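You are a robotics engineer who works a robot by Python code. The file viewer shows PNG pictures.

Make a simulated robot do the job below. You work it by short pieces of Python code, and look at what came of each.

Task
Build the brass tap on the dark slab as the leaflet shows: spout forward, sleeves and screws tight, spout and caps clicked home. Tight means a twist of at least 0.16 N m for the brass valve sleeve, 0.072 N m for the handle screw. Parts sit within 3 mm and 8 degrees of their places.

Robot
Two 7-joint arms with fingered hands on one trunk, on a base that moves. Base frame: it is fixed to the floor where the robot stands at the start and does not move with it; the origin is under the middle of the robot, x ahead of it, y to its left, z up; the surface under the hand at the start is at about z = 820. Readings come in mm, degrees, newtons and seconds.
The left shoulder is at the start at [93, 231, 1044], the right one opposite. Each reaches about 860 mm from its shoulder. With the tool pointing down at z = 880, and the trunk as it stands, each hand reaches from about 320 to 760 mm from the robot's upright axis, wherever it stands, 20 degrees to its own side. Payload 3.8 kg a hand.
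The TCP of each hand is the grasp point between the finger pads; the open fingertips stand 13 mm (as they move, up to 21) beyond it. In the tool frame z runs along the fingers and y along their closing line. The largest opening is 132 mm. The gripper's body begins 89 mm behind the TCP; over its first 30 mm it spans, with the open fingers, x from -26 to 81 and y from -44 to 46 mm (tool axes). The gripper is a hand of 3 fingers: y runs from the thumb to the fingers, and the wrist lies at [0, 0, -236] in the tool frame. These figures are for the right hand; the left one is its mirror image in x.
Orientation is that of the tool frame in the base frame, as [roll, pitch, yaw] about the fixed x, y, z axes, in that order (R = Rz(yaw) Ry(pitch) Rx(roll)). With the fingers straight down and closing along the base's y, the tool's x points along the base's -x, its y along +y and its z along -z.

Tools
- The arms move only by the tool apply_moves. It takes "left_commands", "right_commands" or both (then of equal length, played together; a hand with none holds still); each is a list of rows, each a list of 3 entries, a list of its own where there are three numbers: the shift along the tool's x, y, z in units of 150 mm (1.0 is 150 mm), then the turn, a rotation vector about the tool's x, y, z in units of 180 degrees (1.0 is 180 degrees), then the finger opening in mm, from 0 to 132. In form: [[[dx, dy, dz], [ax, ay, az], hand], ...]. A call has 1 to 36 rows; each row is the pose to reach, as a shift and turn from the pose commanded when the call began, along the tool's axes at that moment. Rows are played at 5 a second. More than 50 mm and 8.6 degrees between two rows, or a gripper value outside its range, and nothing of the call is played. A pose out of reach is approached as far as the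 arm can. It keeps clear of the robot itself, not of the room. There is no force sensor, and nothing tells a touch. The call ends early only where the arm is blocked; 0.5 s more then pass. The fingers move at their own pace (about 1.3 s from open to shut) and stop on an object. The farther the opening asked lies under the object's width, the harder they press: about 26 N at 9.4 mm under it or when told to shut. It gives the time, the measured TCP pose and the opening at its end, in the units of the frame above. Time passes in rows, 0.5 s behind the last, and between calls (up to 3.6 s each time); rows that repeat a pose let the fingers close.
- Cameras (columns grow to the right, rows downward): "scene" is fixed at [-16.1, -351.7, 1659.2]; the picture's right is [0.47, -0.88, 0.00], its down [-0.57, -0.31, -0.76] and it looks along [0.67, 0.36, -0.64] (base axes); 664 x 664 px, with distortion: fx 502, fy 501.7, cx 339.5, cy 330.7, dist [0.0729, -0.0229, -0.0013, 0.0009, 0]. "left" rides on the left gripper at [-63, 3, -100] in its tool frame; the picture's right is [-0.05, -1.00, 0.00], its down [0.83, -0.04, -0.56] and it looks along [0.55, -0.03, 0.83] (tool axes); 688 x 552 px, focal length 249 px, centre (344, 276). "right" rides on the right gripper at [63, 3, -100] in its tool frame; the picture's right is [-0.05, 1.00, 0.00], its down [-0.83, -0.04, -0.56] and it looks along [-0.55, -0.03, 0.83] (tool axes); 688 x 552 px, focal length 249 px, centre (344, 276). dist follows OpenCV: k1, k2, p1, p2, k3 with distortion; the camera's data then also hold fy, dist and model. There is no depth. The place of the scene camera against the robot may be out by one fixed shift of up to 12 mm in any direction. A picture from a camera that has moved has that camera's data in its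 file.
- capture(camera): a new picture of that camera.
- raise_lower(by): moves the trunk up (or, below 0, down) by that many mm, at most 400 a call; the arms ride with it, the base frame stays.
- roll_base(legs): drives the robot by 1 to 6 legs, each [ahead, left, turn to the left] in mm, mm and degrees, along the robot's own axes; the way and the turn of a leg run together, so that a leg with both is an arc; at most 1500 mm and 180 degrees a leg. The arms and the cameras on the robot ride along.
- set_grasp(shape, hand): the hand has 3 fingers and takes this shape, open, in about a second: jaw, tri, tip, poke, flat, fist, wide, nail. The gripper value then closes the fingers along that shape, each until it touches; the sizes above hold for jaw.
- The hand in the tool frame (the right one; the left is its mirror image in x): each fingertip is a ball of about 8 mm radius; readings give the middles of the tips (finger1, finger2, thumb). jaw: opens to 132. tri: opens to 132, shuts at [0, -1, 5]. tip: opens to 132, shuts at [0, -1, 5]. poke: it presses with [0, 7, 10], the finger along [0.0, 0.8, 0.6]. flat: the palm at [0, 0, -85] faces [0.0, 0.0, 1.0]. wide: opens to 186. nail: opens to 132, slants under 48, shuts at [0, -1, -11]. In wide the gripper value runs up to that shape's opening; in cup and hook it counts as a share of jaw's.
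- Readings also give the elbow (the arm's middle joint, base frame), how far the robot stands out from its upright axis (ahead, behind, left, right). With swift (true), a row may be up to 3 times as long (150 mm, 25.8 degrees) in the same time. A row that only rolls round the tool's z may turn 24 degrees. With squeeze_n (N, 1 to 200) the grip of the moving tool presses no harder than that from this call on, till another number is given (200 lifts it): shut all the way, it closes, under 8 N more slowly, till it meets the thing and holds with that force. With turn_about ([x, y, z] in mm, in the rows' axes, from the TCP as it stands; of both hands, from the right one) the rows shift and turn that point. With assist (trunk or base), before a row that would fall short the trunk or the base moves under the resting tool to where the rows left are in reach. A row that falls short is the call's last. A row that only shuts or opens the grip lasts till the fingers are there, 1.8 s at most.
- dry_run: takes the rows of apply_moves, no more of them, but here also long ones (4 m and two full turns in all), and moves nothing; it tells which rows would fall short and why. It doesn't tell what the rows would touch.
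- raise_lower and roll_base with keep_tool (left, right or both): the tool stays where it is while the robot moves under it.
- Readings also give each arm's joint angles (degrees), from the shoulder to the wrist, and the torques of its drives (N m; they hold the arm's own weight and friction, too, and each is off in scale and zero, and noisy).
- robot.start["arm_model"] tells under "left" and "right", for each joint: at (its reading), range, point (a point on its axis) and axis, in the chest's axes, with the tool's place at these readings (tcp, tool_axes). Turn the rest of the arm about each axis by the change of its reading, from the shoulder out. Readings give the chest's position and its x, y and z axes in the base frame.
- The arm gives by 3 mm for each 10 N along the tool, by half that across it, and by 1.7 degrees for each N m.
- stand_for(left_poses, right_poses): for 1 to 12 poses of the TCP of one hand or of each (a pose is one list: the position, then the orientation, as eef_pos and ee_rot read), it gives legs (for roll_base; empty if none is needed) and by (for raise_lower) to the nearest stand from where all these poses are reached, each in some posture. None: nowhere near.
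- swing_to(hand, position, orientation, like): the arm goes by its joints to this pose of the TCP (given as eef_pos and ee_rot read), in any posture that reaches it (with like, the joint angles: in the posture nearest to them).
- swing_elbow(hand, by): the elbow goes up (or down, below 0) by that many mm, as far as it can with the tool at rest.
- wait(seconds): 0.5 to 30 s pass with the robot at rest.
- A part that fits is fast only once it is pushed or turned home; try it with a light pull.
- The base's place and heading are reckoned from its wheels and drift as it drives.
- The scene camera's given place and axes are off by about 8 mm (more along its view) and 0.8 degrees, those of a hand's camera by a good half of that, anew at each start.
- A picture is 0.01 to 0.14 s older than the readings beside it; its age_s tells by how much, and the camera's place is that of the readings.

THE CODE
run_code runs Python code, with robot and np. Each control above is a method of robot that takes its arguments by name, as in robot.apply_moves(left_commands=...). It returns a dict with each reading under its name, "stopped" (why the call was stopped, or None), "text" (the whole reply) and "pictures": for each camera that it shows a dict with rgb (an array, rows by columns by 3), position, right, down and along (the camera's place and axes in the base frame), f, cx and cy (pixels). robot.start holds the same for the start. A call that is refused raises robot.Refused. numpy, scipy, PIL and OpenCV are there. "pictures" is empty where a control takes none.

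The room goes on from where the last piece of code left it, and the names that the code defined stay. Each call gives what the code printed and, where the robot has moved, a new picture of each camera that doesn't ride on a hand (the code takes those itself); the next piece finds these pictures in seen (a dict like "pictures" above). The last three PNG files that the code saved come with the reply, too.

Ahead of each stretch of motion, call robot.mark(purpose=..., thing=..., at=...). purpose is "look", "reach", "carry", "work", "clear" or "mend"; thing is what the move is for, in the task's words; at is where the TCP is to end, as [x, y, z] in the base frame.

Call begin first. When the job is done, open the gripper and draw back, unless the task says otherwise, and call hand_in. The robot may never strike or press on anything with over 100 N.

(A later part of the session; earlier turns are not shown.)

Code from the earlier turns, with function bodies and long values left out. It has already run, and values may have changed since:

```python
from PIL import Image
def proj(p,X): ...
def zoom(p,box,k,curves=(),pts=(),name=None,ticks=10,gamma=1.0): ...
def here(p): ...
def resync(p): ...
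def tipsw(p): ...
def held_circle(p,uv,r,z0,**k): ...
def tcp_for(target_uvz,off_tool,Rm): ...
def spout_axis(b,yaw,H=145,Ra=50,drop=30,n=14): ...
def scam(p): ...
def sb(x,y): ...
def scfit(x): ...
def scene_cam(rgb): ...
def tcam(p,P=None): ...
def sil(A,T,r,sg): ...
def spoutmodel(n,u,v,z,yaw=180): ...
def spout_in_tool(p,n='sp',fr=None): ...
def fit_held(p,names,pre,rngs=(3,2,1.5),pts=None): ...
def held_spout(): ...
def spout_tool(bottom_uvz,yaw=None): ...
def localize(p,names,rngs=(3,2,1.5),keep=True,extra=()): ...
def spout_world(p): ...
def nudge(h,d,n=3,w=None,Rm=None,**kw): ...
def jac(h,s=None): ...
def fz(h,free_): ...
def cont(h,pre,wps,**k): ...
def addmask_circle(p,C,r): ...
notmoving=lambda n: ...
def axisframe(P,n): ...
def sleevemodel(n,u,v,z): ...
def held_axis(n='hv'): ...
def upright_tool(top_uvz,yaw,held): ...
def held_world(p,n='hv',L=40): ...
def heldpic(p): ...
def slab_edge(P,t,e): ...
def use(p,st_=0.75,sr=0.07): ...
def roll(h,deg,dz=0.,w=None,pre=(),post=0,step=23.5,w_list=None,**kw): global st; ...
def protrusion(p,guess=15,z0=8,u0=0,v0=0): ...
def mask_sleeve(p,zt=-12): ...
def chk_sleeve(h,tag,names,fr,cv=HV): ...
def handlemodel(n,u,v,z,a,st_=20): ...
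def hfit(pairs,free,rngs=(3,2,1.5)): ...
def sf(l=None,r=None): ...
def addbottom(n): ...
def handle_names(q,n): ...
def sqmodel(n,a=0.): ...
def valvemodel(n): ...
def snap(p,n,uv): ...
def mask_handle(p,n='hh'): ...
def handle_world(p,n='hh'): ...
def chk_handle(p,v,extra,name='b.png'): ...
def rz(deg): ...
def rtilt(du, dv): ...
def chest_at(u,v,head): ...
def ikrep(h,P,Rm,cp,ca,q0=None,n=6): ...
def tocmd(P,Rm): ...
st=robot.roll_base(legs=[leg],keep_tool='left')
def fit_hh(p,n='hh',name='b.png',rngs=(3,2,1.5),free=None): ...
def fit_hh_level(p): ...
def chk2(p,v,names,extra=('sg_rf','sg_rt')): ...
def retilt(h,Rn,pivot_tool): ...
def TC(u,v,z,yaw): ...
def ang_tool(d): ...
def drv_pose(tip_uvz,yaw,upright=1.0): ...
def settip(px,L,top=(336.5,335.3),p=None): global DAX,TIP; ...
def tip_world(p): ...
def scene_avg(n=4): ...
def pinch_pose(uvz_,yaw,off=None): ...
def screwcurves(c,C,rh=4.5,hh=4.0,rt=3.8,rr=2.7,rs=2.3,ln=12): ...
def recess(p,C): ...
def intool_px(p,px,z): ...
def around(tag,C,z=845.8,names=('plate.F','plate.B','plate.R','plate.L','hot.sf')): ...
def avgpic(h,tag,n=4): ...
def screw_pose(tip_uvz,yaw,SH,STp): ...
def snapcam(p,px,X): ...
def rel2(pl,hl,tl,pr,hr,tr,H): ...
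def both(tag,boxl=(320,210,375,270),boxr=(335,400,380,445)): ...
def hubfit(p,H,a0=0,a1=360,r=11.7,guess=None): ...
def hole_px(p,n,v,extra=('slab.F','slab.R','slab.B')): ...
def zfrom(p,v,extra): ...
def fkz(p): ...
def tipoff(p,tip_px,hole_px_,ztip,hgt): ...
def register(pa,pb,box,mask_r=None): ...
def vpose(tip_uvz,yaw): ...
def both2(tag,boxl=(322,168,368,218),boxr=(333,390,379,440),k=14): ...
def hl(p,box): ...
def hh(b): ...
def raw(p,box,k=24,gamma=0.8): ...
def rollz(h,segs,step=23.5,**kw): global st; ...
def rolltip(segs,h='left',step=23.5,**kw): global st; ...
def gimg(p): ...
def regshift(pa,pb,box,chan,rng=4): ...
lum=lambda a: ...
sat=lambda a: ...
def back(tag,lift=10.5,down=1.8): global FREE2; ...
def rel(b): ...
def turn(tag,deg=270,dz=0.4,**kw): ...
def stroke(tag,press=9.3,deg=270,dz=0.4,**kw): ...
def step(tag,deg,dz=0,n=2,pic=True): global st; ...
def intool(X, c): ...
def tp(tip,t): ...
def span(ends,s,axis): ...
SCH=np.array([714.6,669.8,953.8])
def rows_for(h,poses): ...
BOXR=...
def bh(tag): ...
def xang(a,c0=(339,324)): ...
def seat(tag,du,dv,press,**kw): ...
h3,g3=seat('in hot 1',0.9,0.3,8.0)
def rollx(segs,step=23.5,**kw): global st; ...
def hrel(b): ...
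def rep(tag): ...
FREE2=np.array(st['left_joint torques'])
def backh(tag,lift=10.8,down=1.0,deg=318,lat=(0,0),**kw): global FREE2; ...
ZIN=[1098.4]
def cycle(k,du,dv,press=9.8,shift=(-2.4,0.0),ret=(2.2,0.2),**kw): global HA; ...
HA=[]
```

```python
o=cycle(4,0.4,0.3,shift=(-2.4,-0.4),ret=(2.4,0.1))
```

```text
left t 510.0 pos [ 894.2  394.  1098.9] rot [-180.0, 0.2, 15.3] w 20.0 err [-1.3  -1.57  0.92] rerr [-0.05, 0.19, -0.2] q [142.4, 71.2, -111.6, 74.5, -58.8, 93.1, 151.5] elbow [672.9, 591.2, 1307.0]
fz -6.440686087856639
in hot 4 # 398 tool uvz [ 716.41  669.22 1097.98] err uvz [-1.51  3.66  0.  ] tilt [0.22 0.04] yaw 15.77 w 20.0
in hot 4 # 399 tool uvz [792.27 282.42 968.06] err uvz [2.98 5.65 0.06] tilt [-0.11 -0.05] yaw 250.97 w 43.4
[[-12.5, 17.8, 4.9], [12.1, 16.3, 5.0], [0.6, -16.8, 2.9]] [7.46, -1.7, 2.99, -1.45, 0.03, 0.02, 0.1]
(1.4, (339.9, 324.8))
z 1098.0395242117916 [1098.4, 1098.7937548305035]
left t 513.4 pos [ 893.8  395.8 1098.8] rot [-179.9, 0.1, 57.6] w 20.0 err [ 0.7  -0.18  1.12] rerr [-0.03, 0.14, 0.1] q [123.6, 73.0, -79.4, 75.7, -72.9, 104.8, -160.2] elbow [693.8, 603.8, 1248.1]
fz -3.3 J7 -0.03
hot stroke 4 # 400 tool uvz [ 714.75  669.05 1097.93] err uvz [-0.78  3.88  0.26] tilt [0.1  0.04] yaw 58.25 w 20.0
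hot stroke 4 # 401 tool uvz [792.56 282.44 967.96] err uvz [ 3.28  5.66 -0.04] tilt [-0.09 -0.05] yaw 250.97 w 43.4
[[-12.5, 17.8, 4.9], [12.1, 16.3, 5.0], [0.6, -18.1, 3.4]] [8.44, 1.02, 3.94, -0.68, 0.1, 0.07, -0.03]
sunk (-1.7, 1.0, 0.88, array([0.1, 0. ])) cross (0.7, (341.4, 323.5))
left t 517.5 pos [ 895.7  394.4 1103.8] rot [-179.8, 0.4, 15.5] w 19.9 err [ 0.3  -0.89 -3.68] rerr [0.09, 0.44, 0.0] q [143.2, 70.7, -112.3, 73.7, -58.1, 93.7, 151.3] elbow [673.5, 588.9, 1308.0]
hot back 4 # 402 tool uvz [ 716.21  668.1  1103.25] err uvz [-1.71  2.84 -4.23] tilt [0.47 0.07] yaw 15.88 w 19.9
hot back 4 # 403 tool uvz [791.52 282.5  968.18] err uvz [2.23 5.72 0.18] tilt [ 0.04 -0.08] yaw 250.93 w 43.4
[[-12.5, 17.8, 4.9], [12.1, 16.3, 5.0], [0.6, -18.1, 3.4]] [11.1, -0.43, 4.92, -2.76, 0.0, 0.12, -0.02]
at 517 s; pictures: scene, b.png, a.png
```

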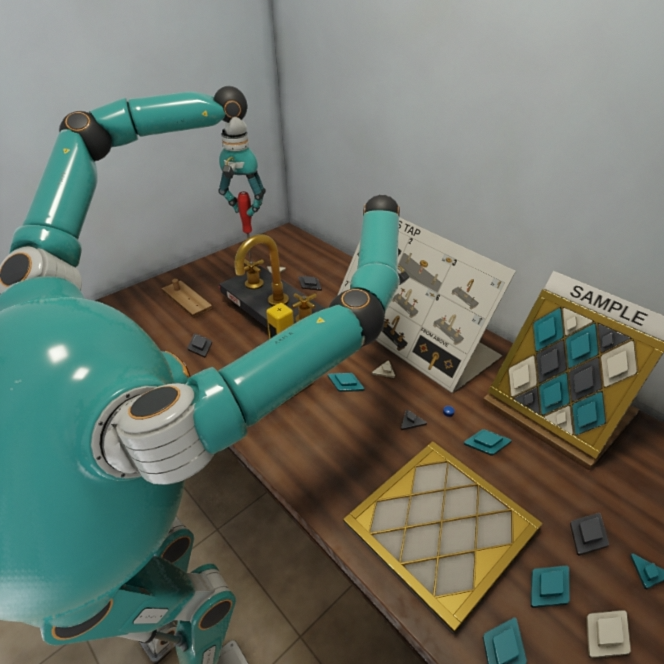

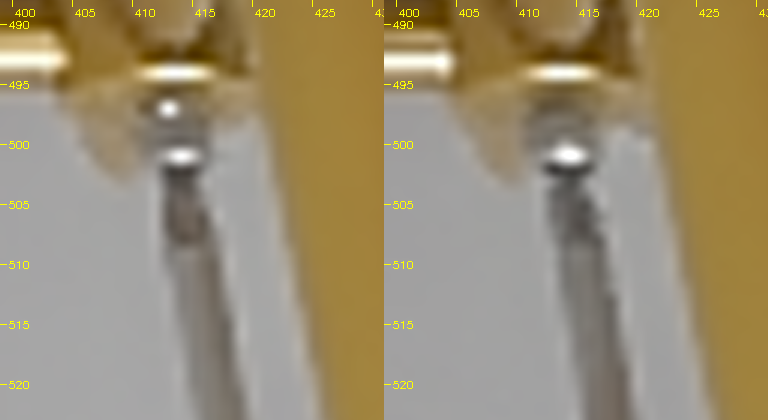

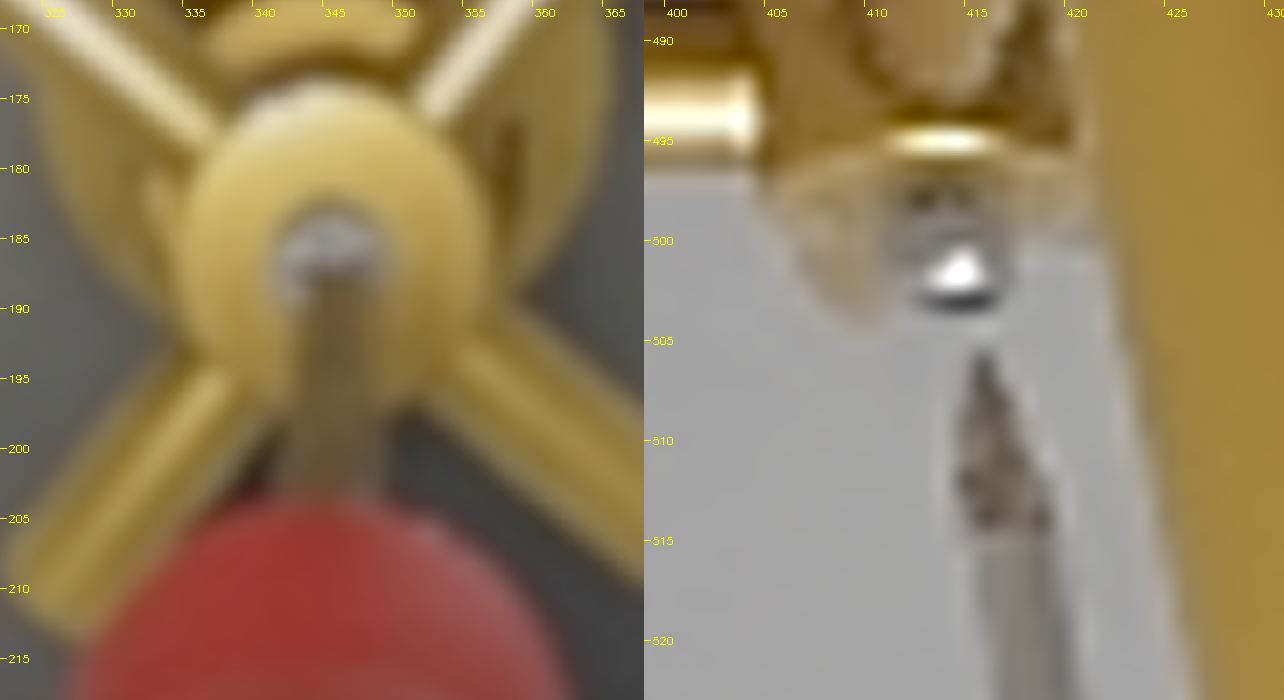

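```python
o=cycle(5,0.3,0.2,press=10.0,shift=(-2.6,-0.2),ret=(2.5,0.0))
```

```text
left t 519.1 pos [ 893.7  395.2 1100. ] rot [180.0, 0.3, 15.2] w 20.0 err [-2.05 -0.18  2.52] rerr [-0.08, 0.29, -0.3] q [142.7, 71.3, -112.2, 74.8, -58.4, 92.8, 151.4] elbow [672.8, 592.9, 1304.2]
fz -5.883380158781447
in hot 5 # 404 tool uvz [ 715.75  669.05 1098.62] err uvz [-2.47  3.58  1.15] tilt [0.29 0.04] yaw 15.69 w 20.0
in hot 5 # 405 tool uvz [791.15 282.49 968.5 ] err uvz [1.86 5.71 0.5 ] tilt [ 0.   -0.09] yaw 250.95 w 43.4
[[-12.5, 17.8, 4.9], [12.1, 16.3, 5.0], [0.6, -18.1, 3.4]] [8.37, -0.95, 3.43, -1.69, -0.01, 0.09, 0.06]
(1.2, (340.9, 323.6))
z 1098.9124022963765 [1098.4, 1098.7937548305035, 1097.9869520482227]
left t 522.8 pos [ 892.9  395.5 1097.8] rot [180.0, 0.3, 57.2] w 19.9 err [-0.33 -0.54  0.62] rerr [-0.25, 0.16, -0.3] q [124.1, 73.2, -80.5, 75.9, -72.3, 104.2, -160.7] elbow [695.0, 604.0, 1251.7]
fz -6.8 J7 -0.02
hot stroke 5 # 406 tool uvz [ 714.01  669.84 1098.07] err uvz [-1.62  4.57  0.89] tilt [0.03 0.21] yaw 57.89 w 19.9
hot stroke 5 # 407 tool uvz [791.77 281.68 968.13] err uvz [2.49 4.91 0.13] tilt [-0.11 -0.03] yaw 250.98 w 43.4
[[-12.5, 17.8, 4.9], [11.6, 14.2, 4.8], [0.6, -18.1, 3.4]] [7.71, 0.4, 3.09, -0.9, 0.16, 0.2, -0.02]
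sunk (-2.7, 0.98, 0.84, array([-0.3, -0.2])) cross (0.5, (342.1, 323.5))
left t 526.7 pos [ 896.   395.1 1104. ] rot [-179.9, 0.3, 15.3] w 19.9 err [ 0.41 -0.12 -2.98] rerr [0.02, 0.32, -0.2] q [143.5, 71.2, -112.0, 73.9, -58.4, 93.9, 151.2] elbow [670.6, 589.5, 1307.1]
hot back 5 # 408 tool uvz [ 717.02  669.38 1101.83] err uvz [-1.11  4.12 -5.15] tilt [0.37 0.09] yaw 15.81 w 19.9
hot back 5 # 409 tool uvz [791.9  282.01 967.77] err uvz [ 2.61  5.24 -0.23] tilt [-0.03  0.02] yaw 250.99 w 43.4
[[-12.5, 17.8, 4.9], [11.6, 14.2, 4.8], [0.6, -18.1, 3.4]] [10.75, -1.15, 4.44, -3.03, 0.1, 0.13, 0.05]
at 527 s; pictures: scene, b.png, a.png
```

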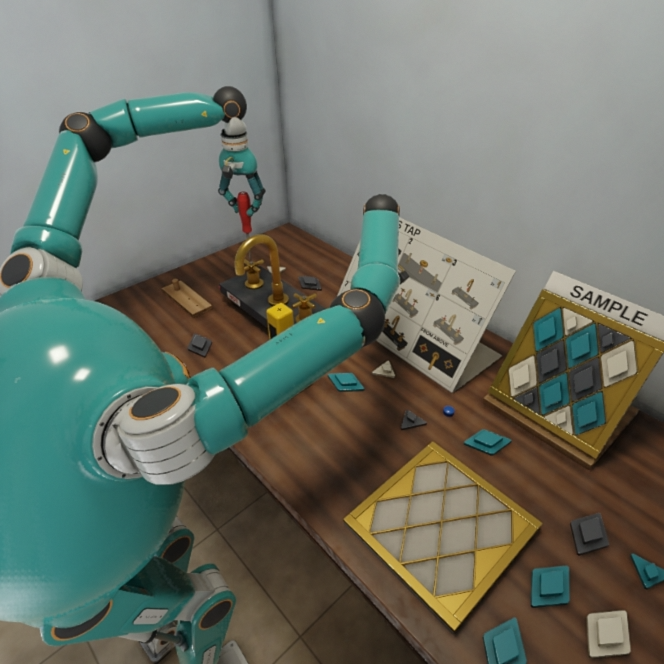

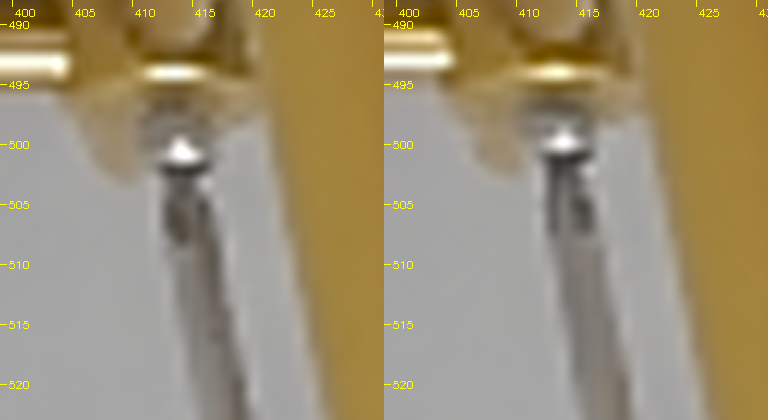

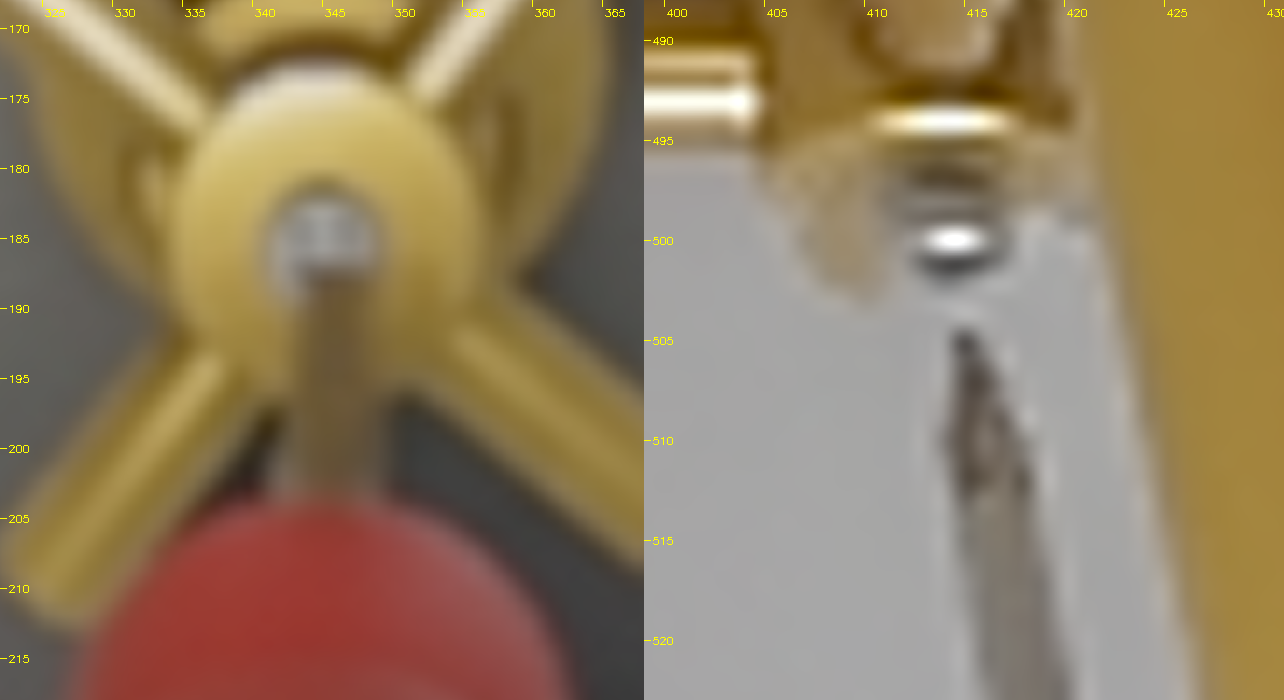

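```python
c=tcam(g3);print('px/mm',proj(c,SCH)-proj(c,SCH-[0,0,1]))
a,b=seat('in hot 6',-0.5,-0.5,9.0,squeeze_n=9)
z=(here(a)[0][2]+st['left_eef_pos'][2]-0.8)/2;print('z',z,ZIN)
PC=[]
def piece(tag,deg,dz=0,lat=(0,0),n=0,**kw):
    import io,contextlib
    with contextlib.redirect_stdout(io.StringIO()):
        rollx([(deg,dz,n,lat)],**kw);a=avgpic('left',tag,2);b=avgpic('right',tag,4)
    r=(tag,st['left_joint torques'][6],round(fz('left',FREE2),1),st['left_eef_pos'][2],xang(a),hrel(b)[0],st['left_joint angles'][6],st['left_fingertips'],st['stopped'])
    print(*r);PC.append((r,a,b));return r
if z<1099.3:
    x0=xang(a)[0]
    for k in range(4):
        r=piece('hot 6.%d'%k,79.5,0.1,(-2.0,0.2) if k==0 else (0,0))
        if abs(r[4][0]-x0)>3 or r[1]<-0.1: print('resistance');break
    Image.fromarray(np.hstack([zoom(q[2],BOXR,9,gamma=0.7,ticks=5) for q in PC[-4:]])).save('b.png')
```

```text
px/mm [[0.17 0.97]]
left t 528.5 pos [ 894.2  392.9 1098.1] rot [180.0, 0.2, 15.3] w 19.6 err [-0.76 -2.01  0.12] rerr [-0.05, 0.19, -0.2] q [143.0, 71.3, -111.9, 74.9, -58.6, 93.0, 151.8] elbow [671.6, 589.6, 1303.4]
fz -5.883922382801717
in hot 6 # 410 tool uvz [ 716.16  667.62 1097.41] err uvz [-1.47  2.86 -0.57] tilt [0.18 0.06] yaw 15.9 w 19.6
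in hot 6 # 411 tool uvz [790.6  281.85 968.34] err uvz [1.32 5.07 0.34] tilt [ 0.09 -0.04] yaw 251.0 w 43.4
[[-11.9, 19.2, 4.9], [12.3, 16.6, 5.4], [-0.4, -18.6, 3.9]] [7.88, -1.48, 3.06, -2.15, 0.08, 0.02, -0.01]
(0.9, (341.1, 322.4))
z 1097.3538925311432 [1098.4, 1098.7937548305035, 1097.9869520482227, 1098.492836214226]
hot 6.0 0.0 -4.1 1098.4 (0.2, (342.4, 323.1)) -2.4 74.8 [[-11.9, 19.2, 4.9], [12.3, 16.6, 5.4], [-0.4, -18.6, 3.9]] None
hot 6.1 0.0 -4.9 1098.4 (0.7, (342.2, 323.5)) -2.2 -3.2 [[-11.9, 19.2, 4.9], [12.3, 16.6, 5.4], [-0.4, -18.6, 3.9]] None
hot 6.2 -0.03 -4.8 1097.9 (1.2, (342.7, 324.3)) -2.7 -81.7 [[-11.9, 19.2, 4.9], [12.3, 16.6, 5.4], [-0.4, -18.2, 3.4]] None
hot 6.3 -0.03 -3.9 1096.8 (1.0, (342.2, 322.4)) -2.8 -160.3 [[-11.9, 19.2, 4.9], [12.3, 16.6, 5.4], [-0.4, -18.2, 3.4]] None
at 534 s; pictures: scene, a.png, b.png
```

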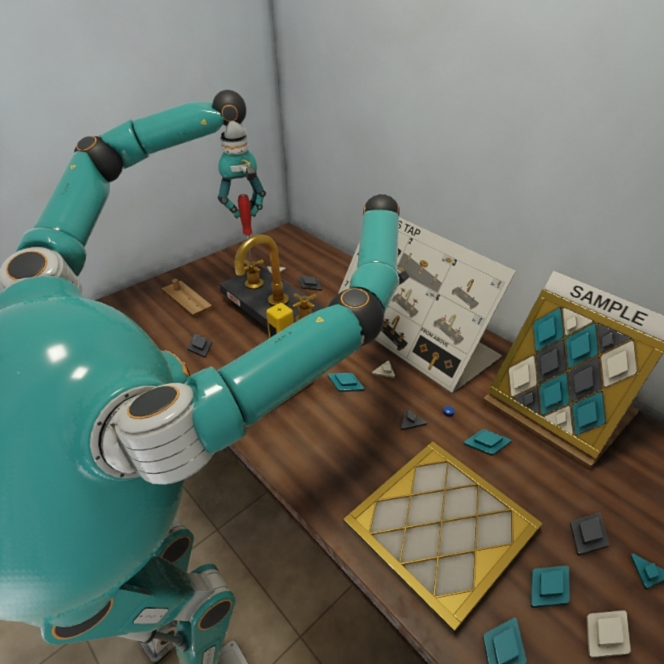

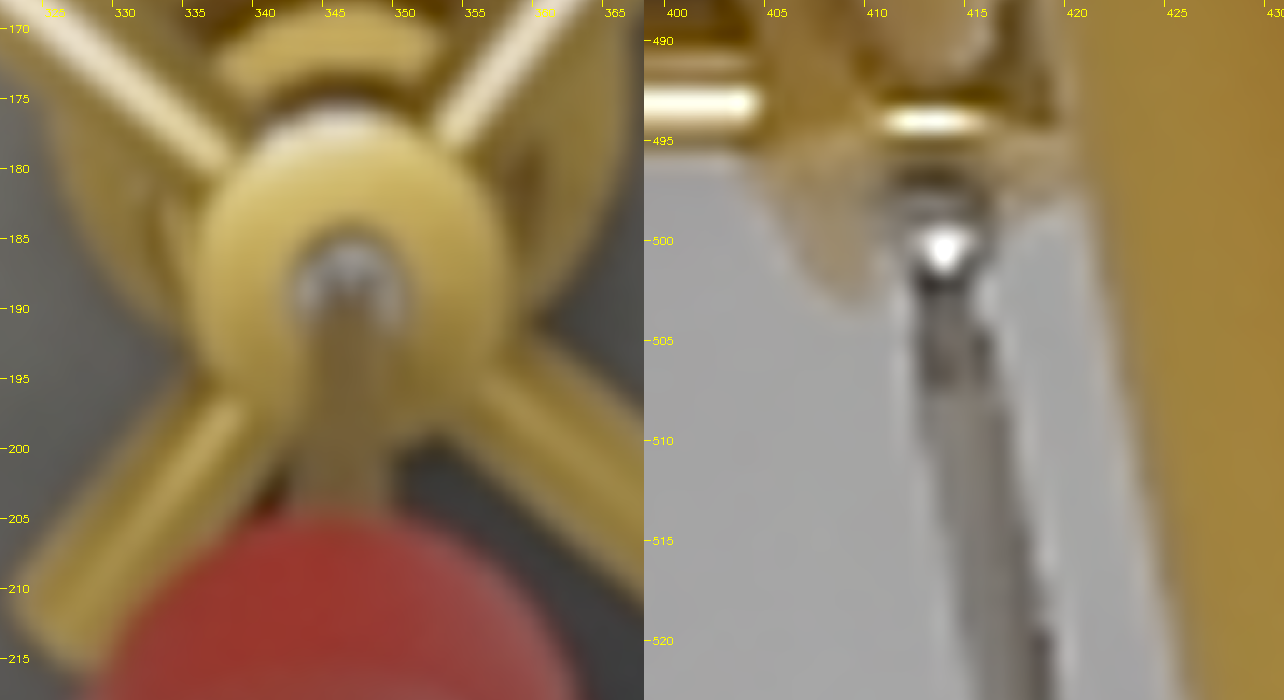

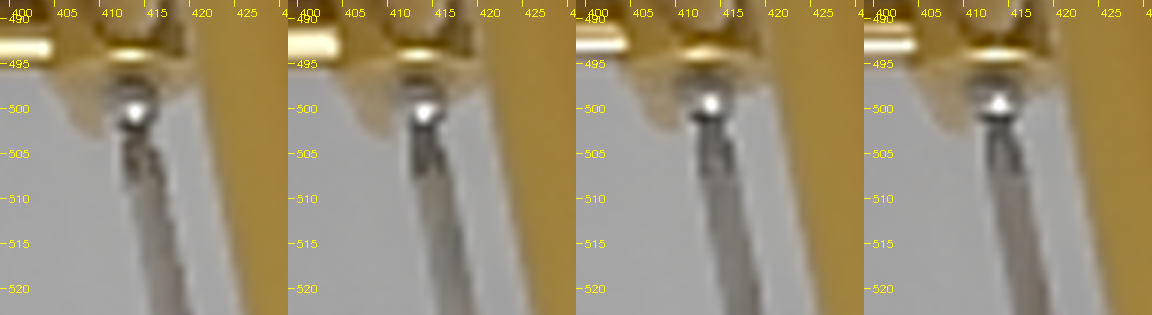

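```python
h10,g10=backh('hot back 6',lift=10.2,lat=(2.3,0))
```

```text
left t 537.7 pos [ 894.5  393.9 1103.7] rot [179.9, 0.4, 15.7] w 20.4 err [-0.8  -1.11 -3.08] rerr [-0.2, 0.36, 0.2] q [142.4, 71.0, -111.3, 73.9, -58.6, 93.7, 151.5] elbow [675.2, 588.0, 1305.4]
hot back 6 # 420 tool uvz [ 717.54  669.39 1103.99] err uvz [-0.39  4.43 -2.79] tilt [0.33 0.18] yaw 16.11 w 20.4
hot back 6 # 421 tool uvz [791.7  282.14 967.2 ] err uvz [ 2.42  5.37 -0.8 ] tilt [ 0.   -0.09] yaw 250.94 w 43.4
[[-11.9, 19.2, 4.9], [12.3, 16.6, 5.1], [-0.4, -18.2, 3.4]] [10.53, -0.89, 4.87, -2.77, 0.05, 0.03, 0.08]
at 538 s; pictures: scene, a.png
```

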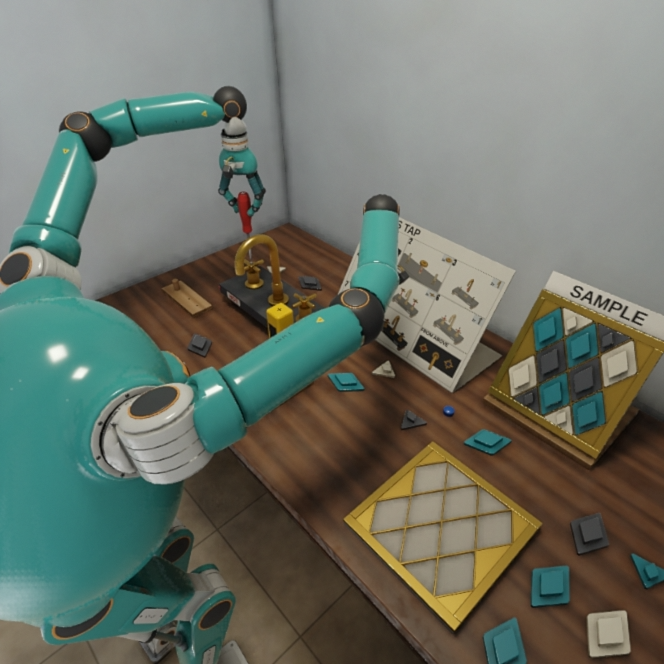

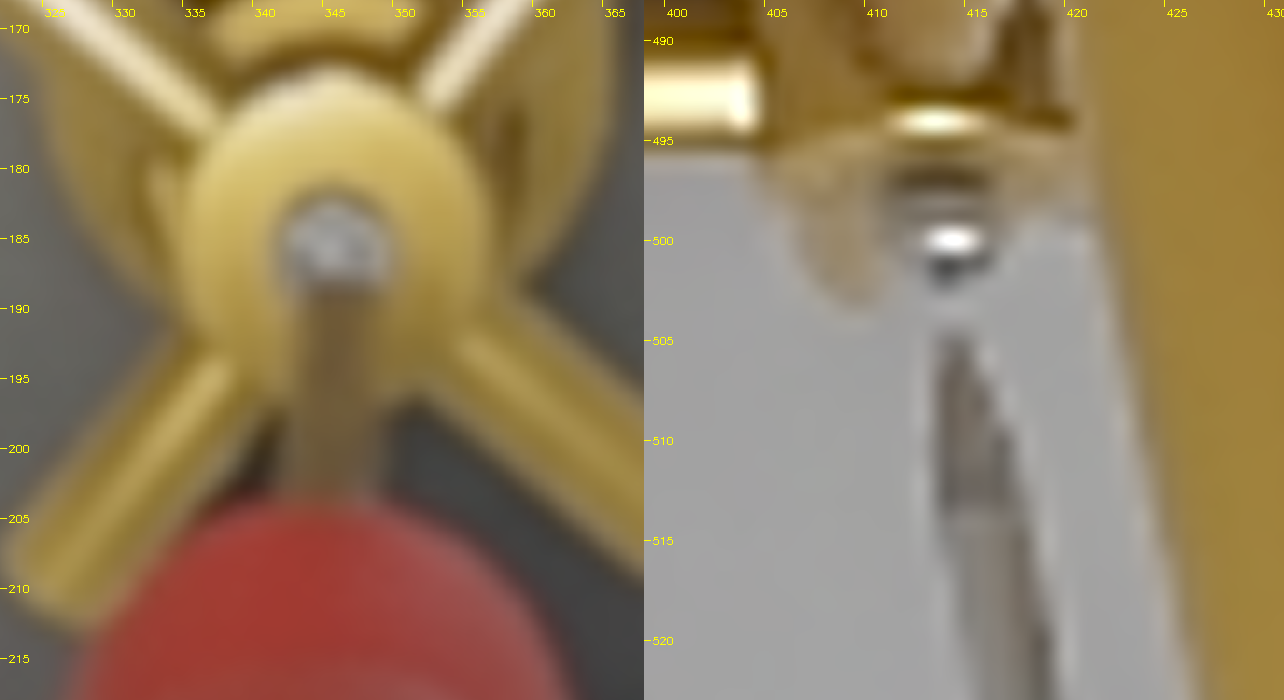

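```python
a,b=seat('in hot 7',-0.9,-0.6,9.6)
z=(here(a)[0][2]+st['left_eef_pos'][2]-0.8)/2;print('z',z)
if z<1098.6:
    x0=xang(a)[0];n0=len(PC)
    for k in range(6):
        r=piece('hot 7.%d'%k,53,0.07,(-1.4,0.4) if k==0 else (0,0),n=3)
        if abs(r[4][0]-x0)>3 or r[1]<-0.1: print('resistance');break
    Image.fromarray(np.hstack([zoom(q[2],BOXR,7,gamma=0.7,ticks=5) for q in PC[n0:]])).save('b.png')
```

```text
left t 539.2 pos [ 892.3  393.6 1097.2] rot [179.9, 0.3, 15.4] w 20.7 err [-1.96 -1.13  0.02] rerr [-0.18, 0.26, -0.1] q [142.0, 71.6, -111.2, 75.4, -58.9, 92.8, 152.1] elbow [672.0, 592.3, 1304.2]
fz -4.75341368687077
in hot 7 # 422 tool uvz [ 715.86  668.36 1097.09] err uvz [-1.17  3.99 -0.09] tilt [0.32 0.2 ] yaw 15.94 w 20.7
in hot 7 # 423 tool uvz [792.   281.19 967.14] err uvz [ 2.71  4.42 -0.86] tilt [-0.05 -0.13] yaw 250.89 w 43.4
[[-11.9, 19.2, 4.9], [12.3, 16.6, 5.1], [-0.4, -18.2, 3.4]] [8.3, -0.61, 3.68, -1.73, 0.0, 0.05, 0.09]
(1.0, (340.2, 321.8))
z 1096.745257026169
hot 7.0 0.01 -5.2 1097.0 (0.5, (339.5, 322.7)) -3.1 100.6 [[-11.9, 19.2, 4.9], [12.3, 16.6, 5.1], [-0.4, -18.2, 3.4]] None
hot 7.1 0.05 -4.9 1096.3 (0.9, (339.5, 322.6)) -2.7 48.5 [[-11.9, 19.2, 4.9], [12.3, 16.6, 5.1], [-0.4, -18.2, 3.4]] None
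hot 7.2 -0.02 -5.4 1097.1 (1.0, (339.5, 323.2)) -2.8 -3.1 [[-11.9, 19.2, 4.9], [12.3, 16.6, 5.1], [-0.4, -18.2, 3.4]] None
hot 7.3 0.03 -5.8 1096.6 (0.5, (341.6, 323.8)) -3.0 -55.8 [[-11.9, 19.2, 4.9], [11.9, 16.0, 4.3], [-0.4, -18.2, 3.4]] None
hot 7.4 0.0 -3.9 1097.2 (0.8, (341.3, 322.3)) -3.2 -108.1 [[-11.9, 19.2, 4.9], [11.9, 16.0, 4.3], [-0.4, -18.2, 3.4]] None
hot 7.5 0.0 -4.5 1097.1 (0.3, (341.2, 322.4)) -3.1 -160.2 [[-11.9, 19.2, 4.9], [12.0, 17.6, 5.1], [-0.4, -18.2, 3.4]] None
at 545 s; pictures: scene, a.png, b.png
```

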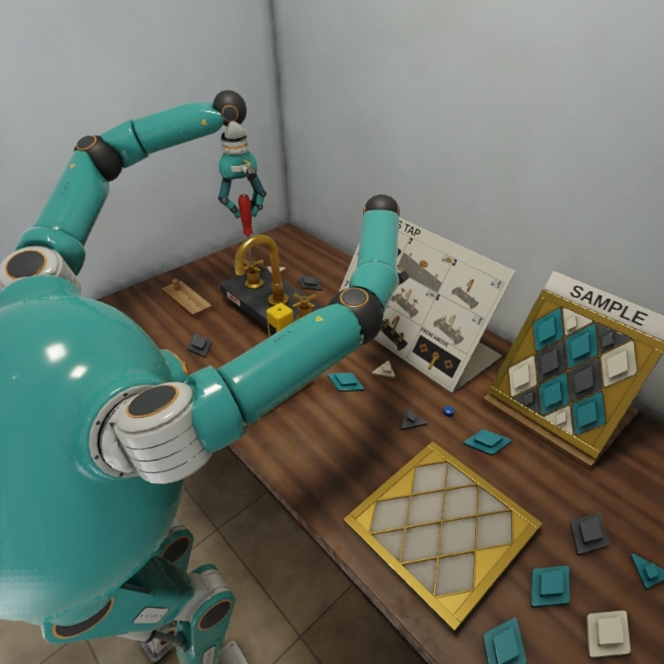

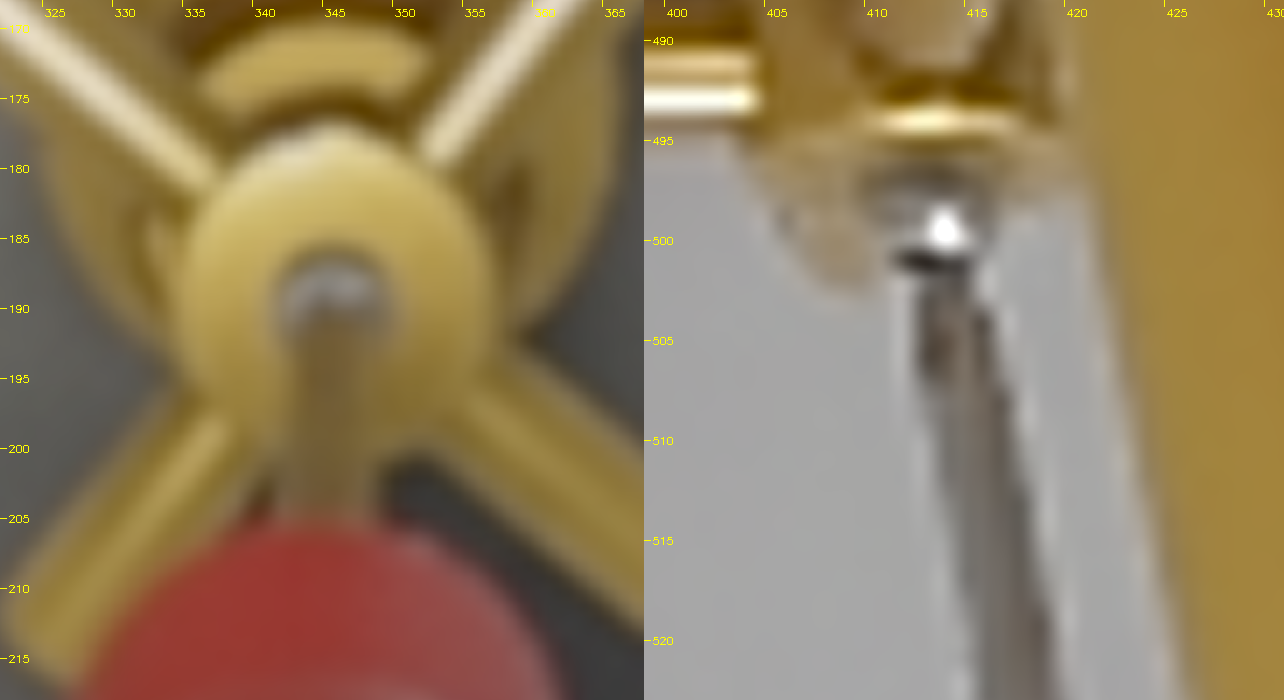

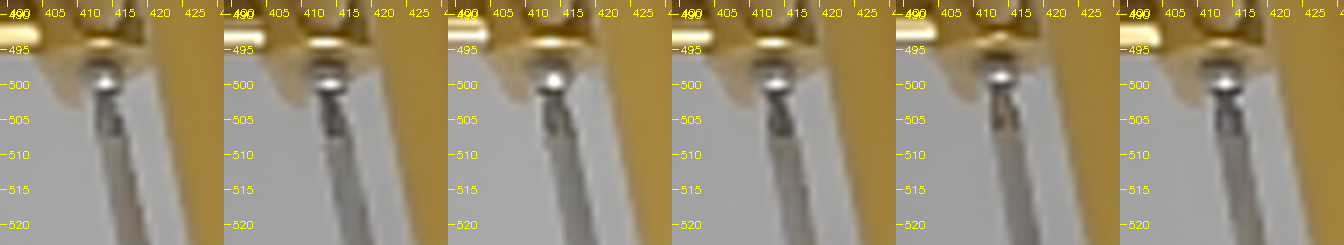

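```python
h11,g11=backh('hot back 7',lift=10.2,lat=(1.8,0))
print({k:(type(v),v.get('age_s')) for k,v in st['pictures'].items()}, xang(h11))
```

```text
left t 549.6 pos [ 894.3  394.4 1102. ] rot [-179.9, 0.2, 15.6] w 19.8 err [-0.47 -0.58 -3.96] rerr [0.04, 0.22, 0.1] q [142.8, 70.9, -112.3, 74.4, -58.3, 93.1, 151.7] elbow [672.6, 588.7, 1305.9]
hot back 7 # 436 tool uvz [ 716.73  668.81 1101.44] err uvz [-0.7   4.04 -4.52] tilt [ 0.26 -0.09] yaw 16.21 w 19.8
hot back 7 # 437 tool uvz [792.03 282.42 967.78] err uvz [ 2.74  5.65 -0.22] tilt [ 0.09 -0.08] yaw 250.99 w 43.4
[[-11.9, 19.2, 4.9], [11.8, 16.5, 5.5], [-0.4, -18.2, 3.4]] [10.9, -0.8, 4.61, -2.61, 0.02, 0.11, 0.04]
{} (2.3, (337.5, 324.1))
at 550 s; pictures: scene, a.png
```

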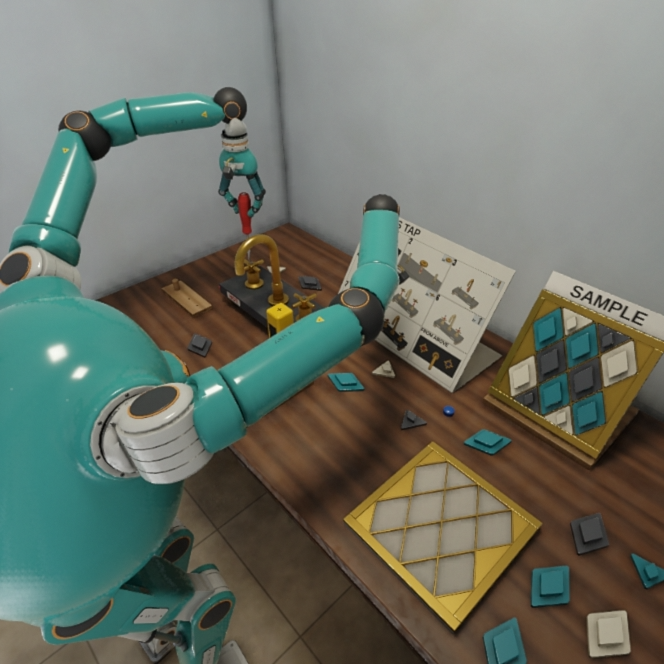

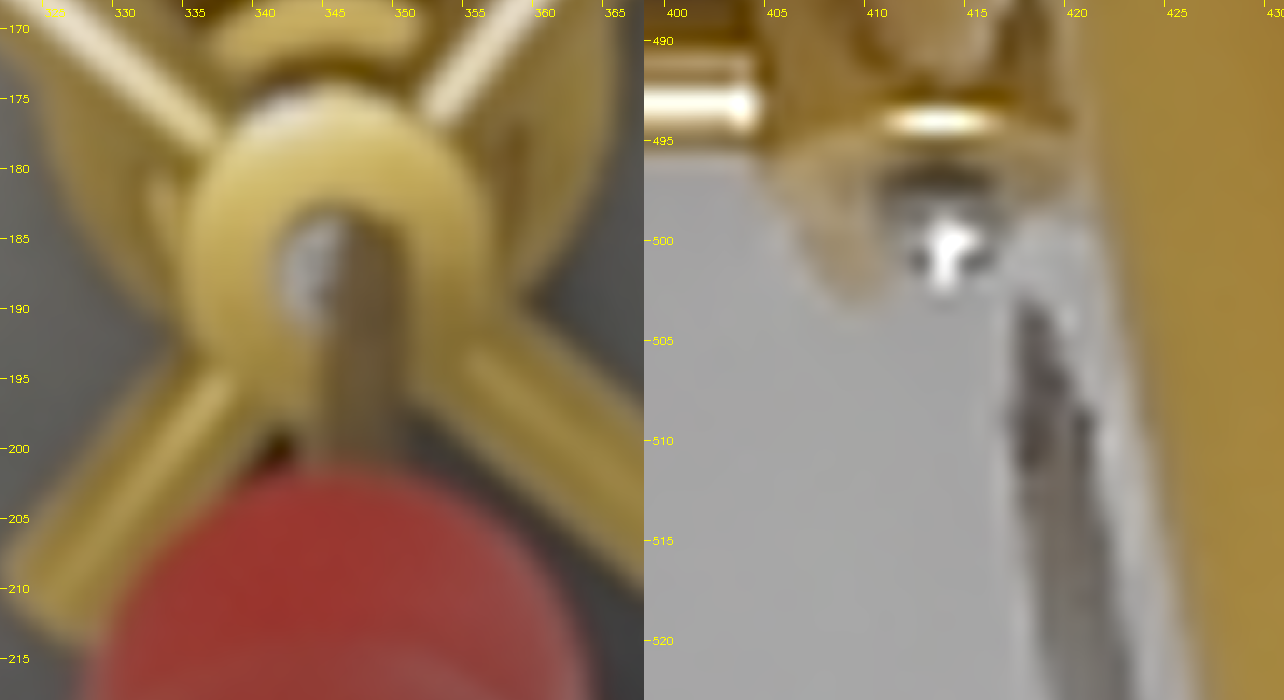

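```python
nudge('left',(4.4,-0.3,0.8),n=5)
h12,g12=bh('hot over 8')
```

```text
left t 550.7 pos [ 898.6  393.  1101.7] rot [-180.0, 0.2, 15.5] w 20.5 err [-0.23 -0.26 -5.06] rerr [-0.05, 0.19, 0.0] q [142.5, 70.2, -112.1, 73.0, -58.2, 93.4, 151.0] elbow [672.7, 586.1, 1308.3]
hot over 8 # 438 tool uvz [ 720.17  668.07 1102.5 ] err uvz [-1.66  3.61 -4.25] tilt [0.22 0.01] yaw 15.98 w 20.5
hot over 8 # 439 tool uvz [791.93 282.37 967.67] err uvz [ 2.65  5.6  -0.33] tilt [ 0.09 -0.07] yaw 250.99 w 43.4
[[-11.9, 19.2, 4.9], [12.4, 16.4, 5.2], [-0.4, -18.2, 3.4]] [10.37, -1.35, 4.89, -3.18, 0.03, 0.09, 0.02]
at 551 s; pictures: scene, a.png
```

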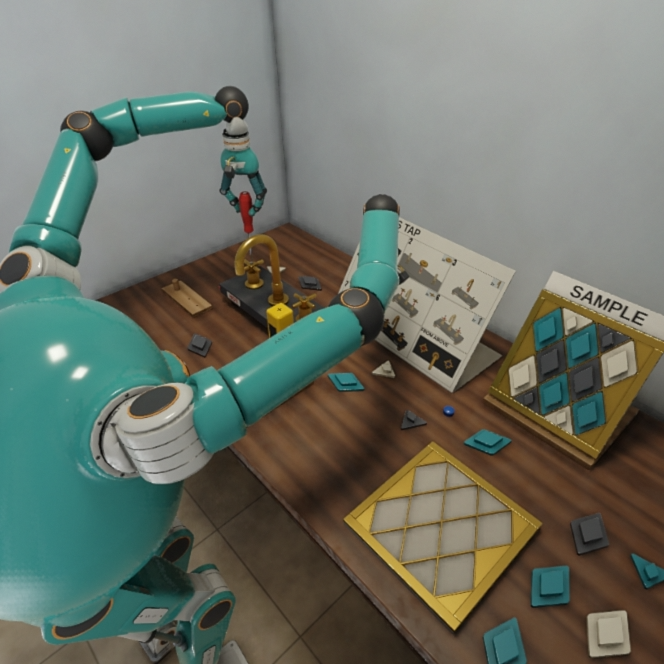

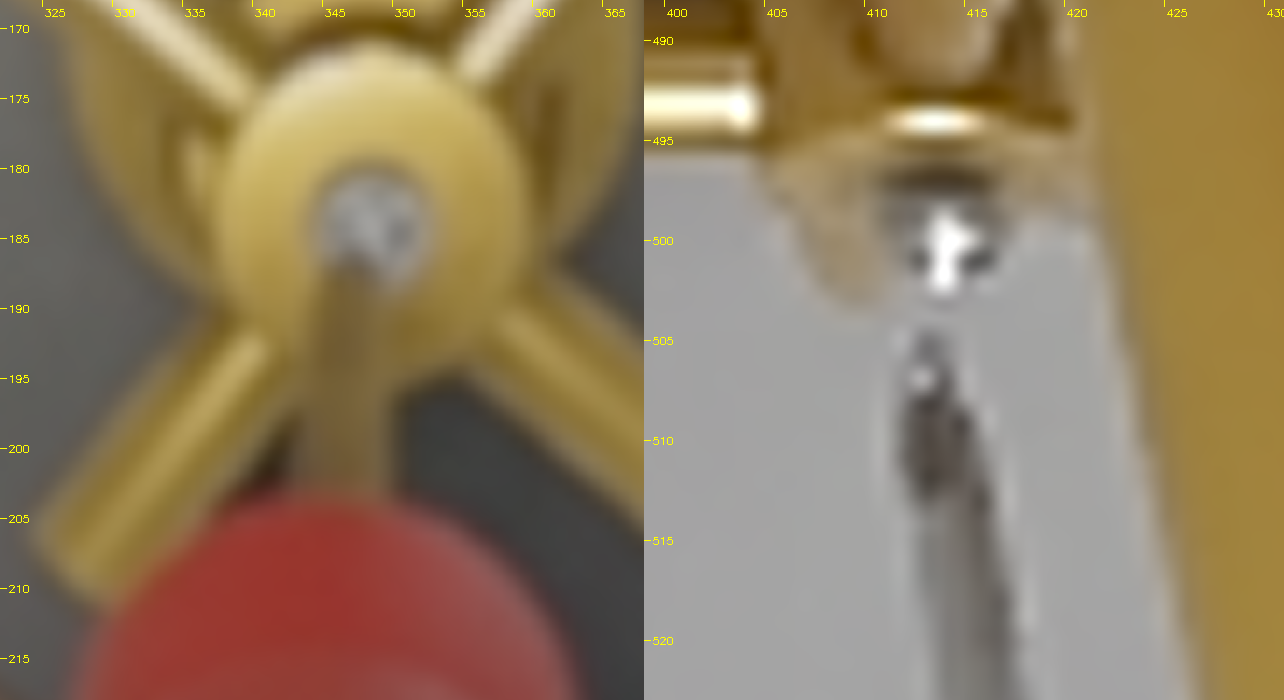

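```python
FREE2=np.array(st['left_joint torques'])
a,b=seat('in hot 8',-2.0,0.5,10.4)
z=(here(a)[0][2]+st['left_eef_pos'][2]-0.8)/2;print('z',z);h13=a
```

```text
left t 552.3 pos [ 895.6  394.  1096.1] rot [179.9, 0.1, 15.3] w 20.7 err [-1.5  -0.39 -0.26] rerr [-0.12, 0.07, -0.2] q [142.1, 71.0, -112.1, 74.9, -58.6, 92.2, 151.7] elbow [672.2, 588.5, 1307.2]
fz -5.718527859649911
in hot 8 # 440 tool uvz [ 716.63  668.56 1095.49] err uvz [-3.2   3.59 -0.87] tilt [0.05 0.11] yaw 15.97 w 20.7
in hot 8 # 441 tool uvz [791.66 281.1  967.86] err uvz [ 2.38  4.33 -0.14] tilt [-0.02 -0.06] yaw 250.94 w 43.4
[[-11.9, 19.2, 4.9], [11.8, 15.7, 5.3], [-0.4, -18.2, 3.4]] [8.05, -1.06, 2.97, -1.62, 0.01, 0.09, 0.03]
(0.9, (338.6, 323.7))
z 1095.393061984882
at 552 s; pictures: scene, a.png
```

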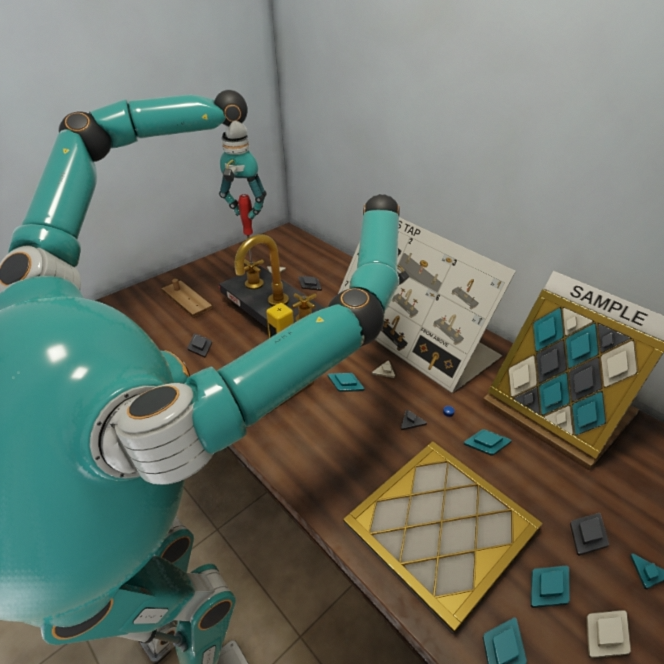

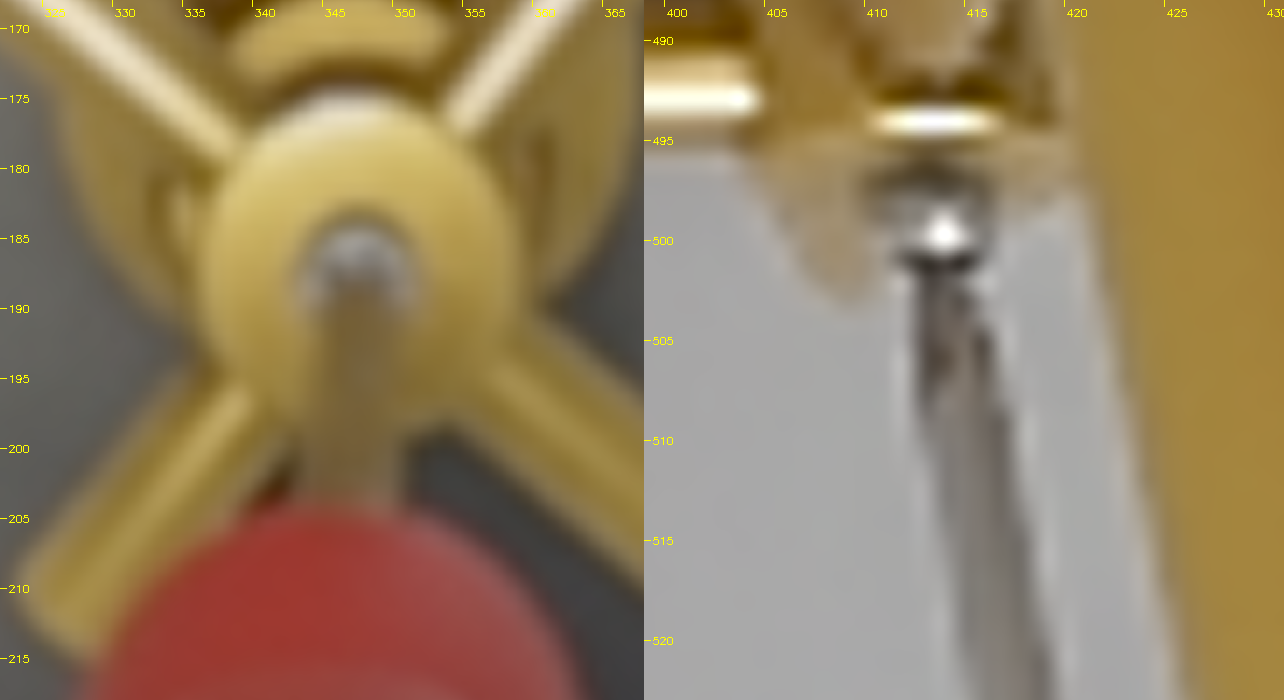

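```python
r=piece('hot 8.0',115,0.0,(-3.9,0.3))
if abs(r[4][0]-0.9)<3:
    r=piece('hot 8.1',94,3.5,squeeze_n=4)
Image.fromarray(np.hstack([zoom(q,(280,170,410,360),3.4,gamma=0.7,ticks=20) for q in (h13,PC[-2][1],PC[-1][1])])).save('a.png')
Image.fromarray(np.hstack([zoom(q[2],BOXR,12,gamma=0.7,ticks=5) for q in PC[-2:]])).save('b.png')
```

```text
hot 8.0 -0.03 -5.0 1097.0 (1.0, (341.0, 322.7)) -3.2 39.6 [[-11.9, 19.2, 4.9], [11.8, 15.7, 5.3], [-0.4, -18.2, 3.4]] None
hot 8.1 0.02 -2.5 1092.6 (0.0, (340.9, 331.5)) -3.1 -52.9 [[-11.9, 19.2, 4.9], [12.1, 17.4, 5.0], [-0.4, -18.2, 3.4]] None
at 555 s; pictures: scene, a.png, b.png
```

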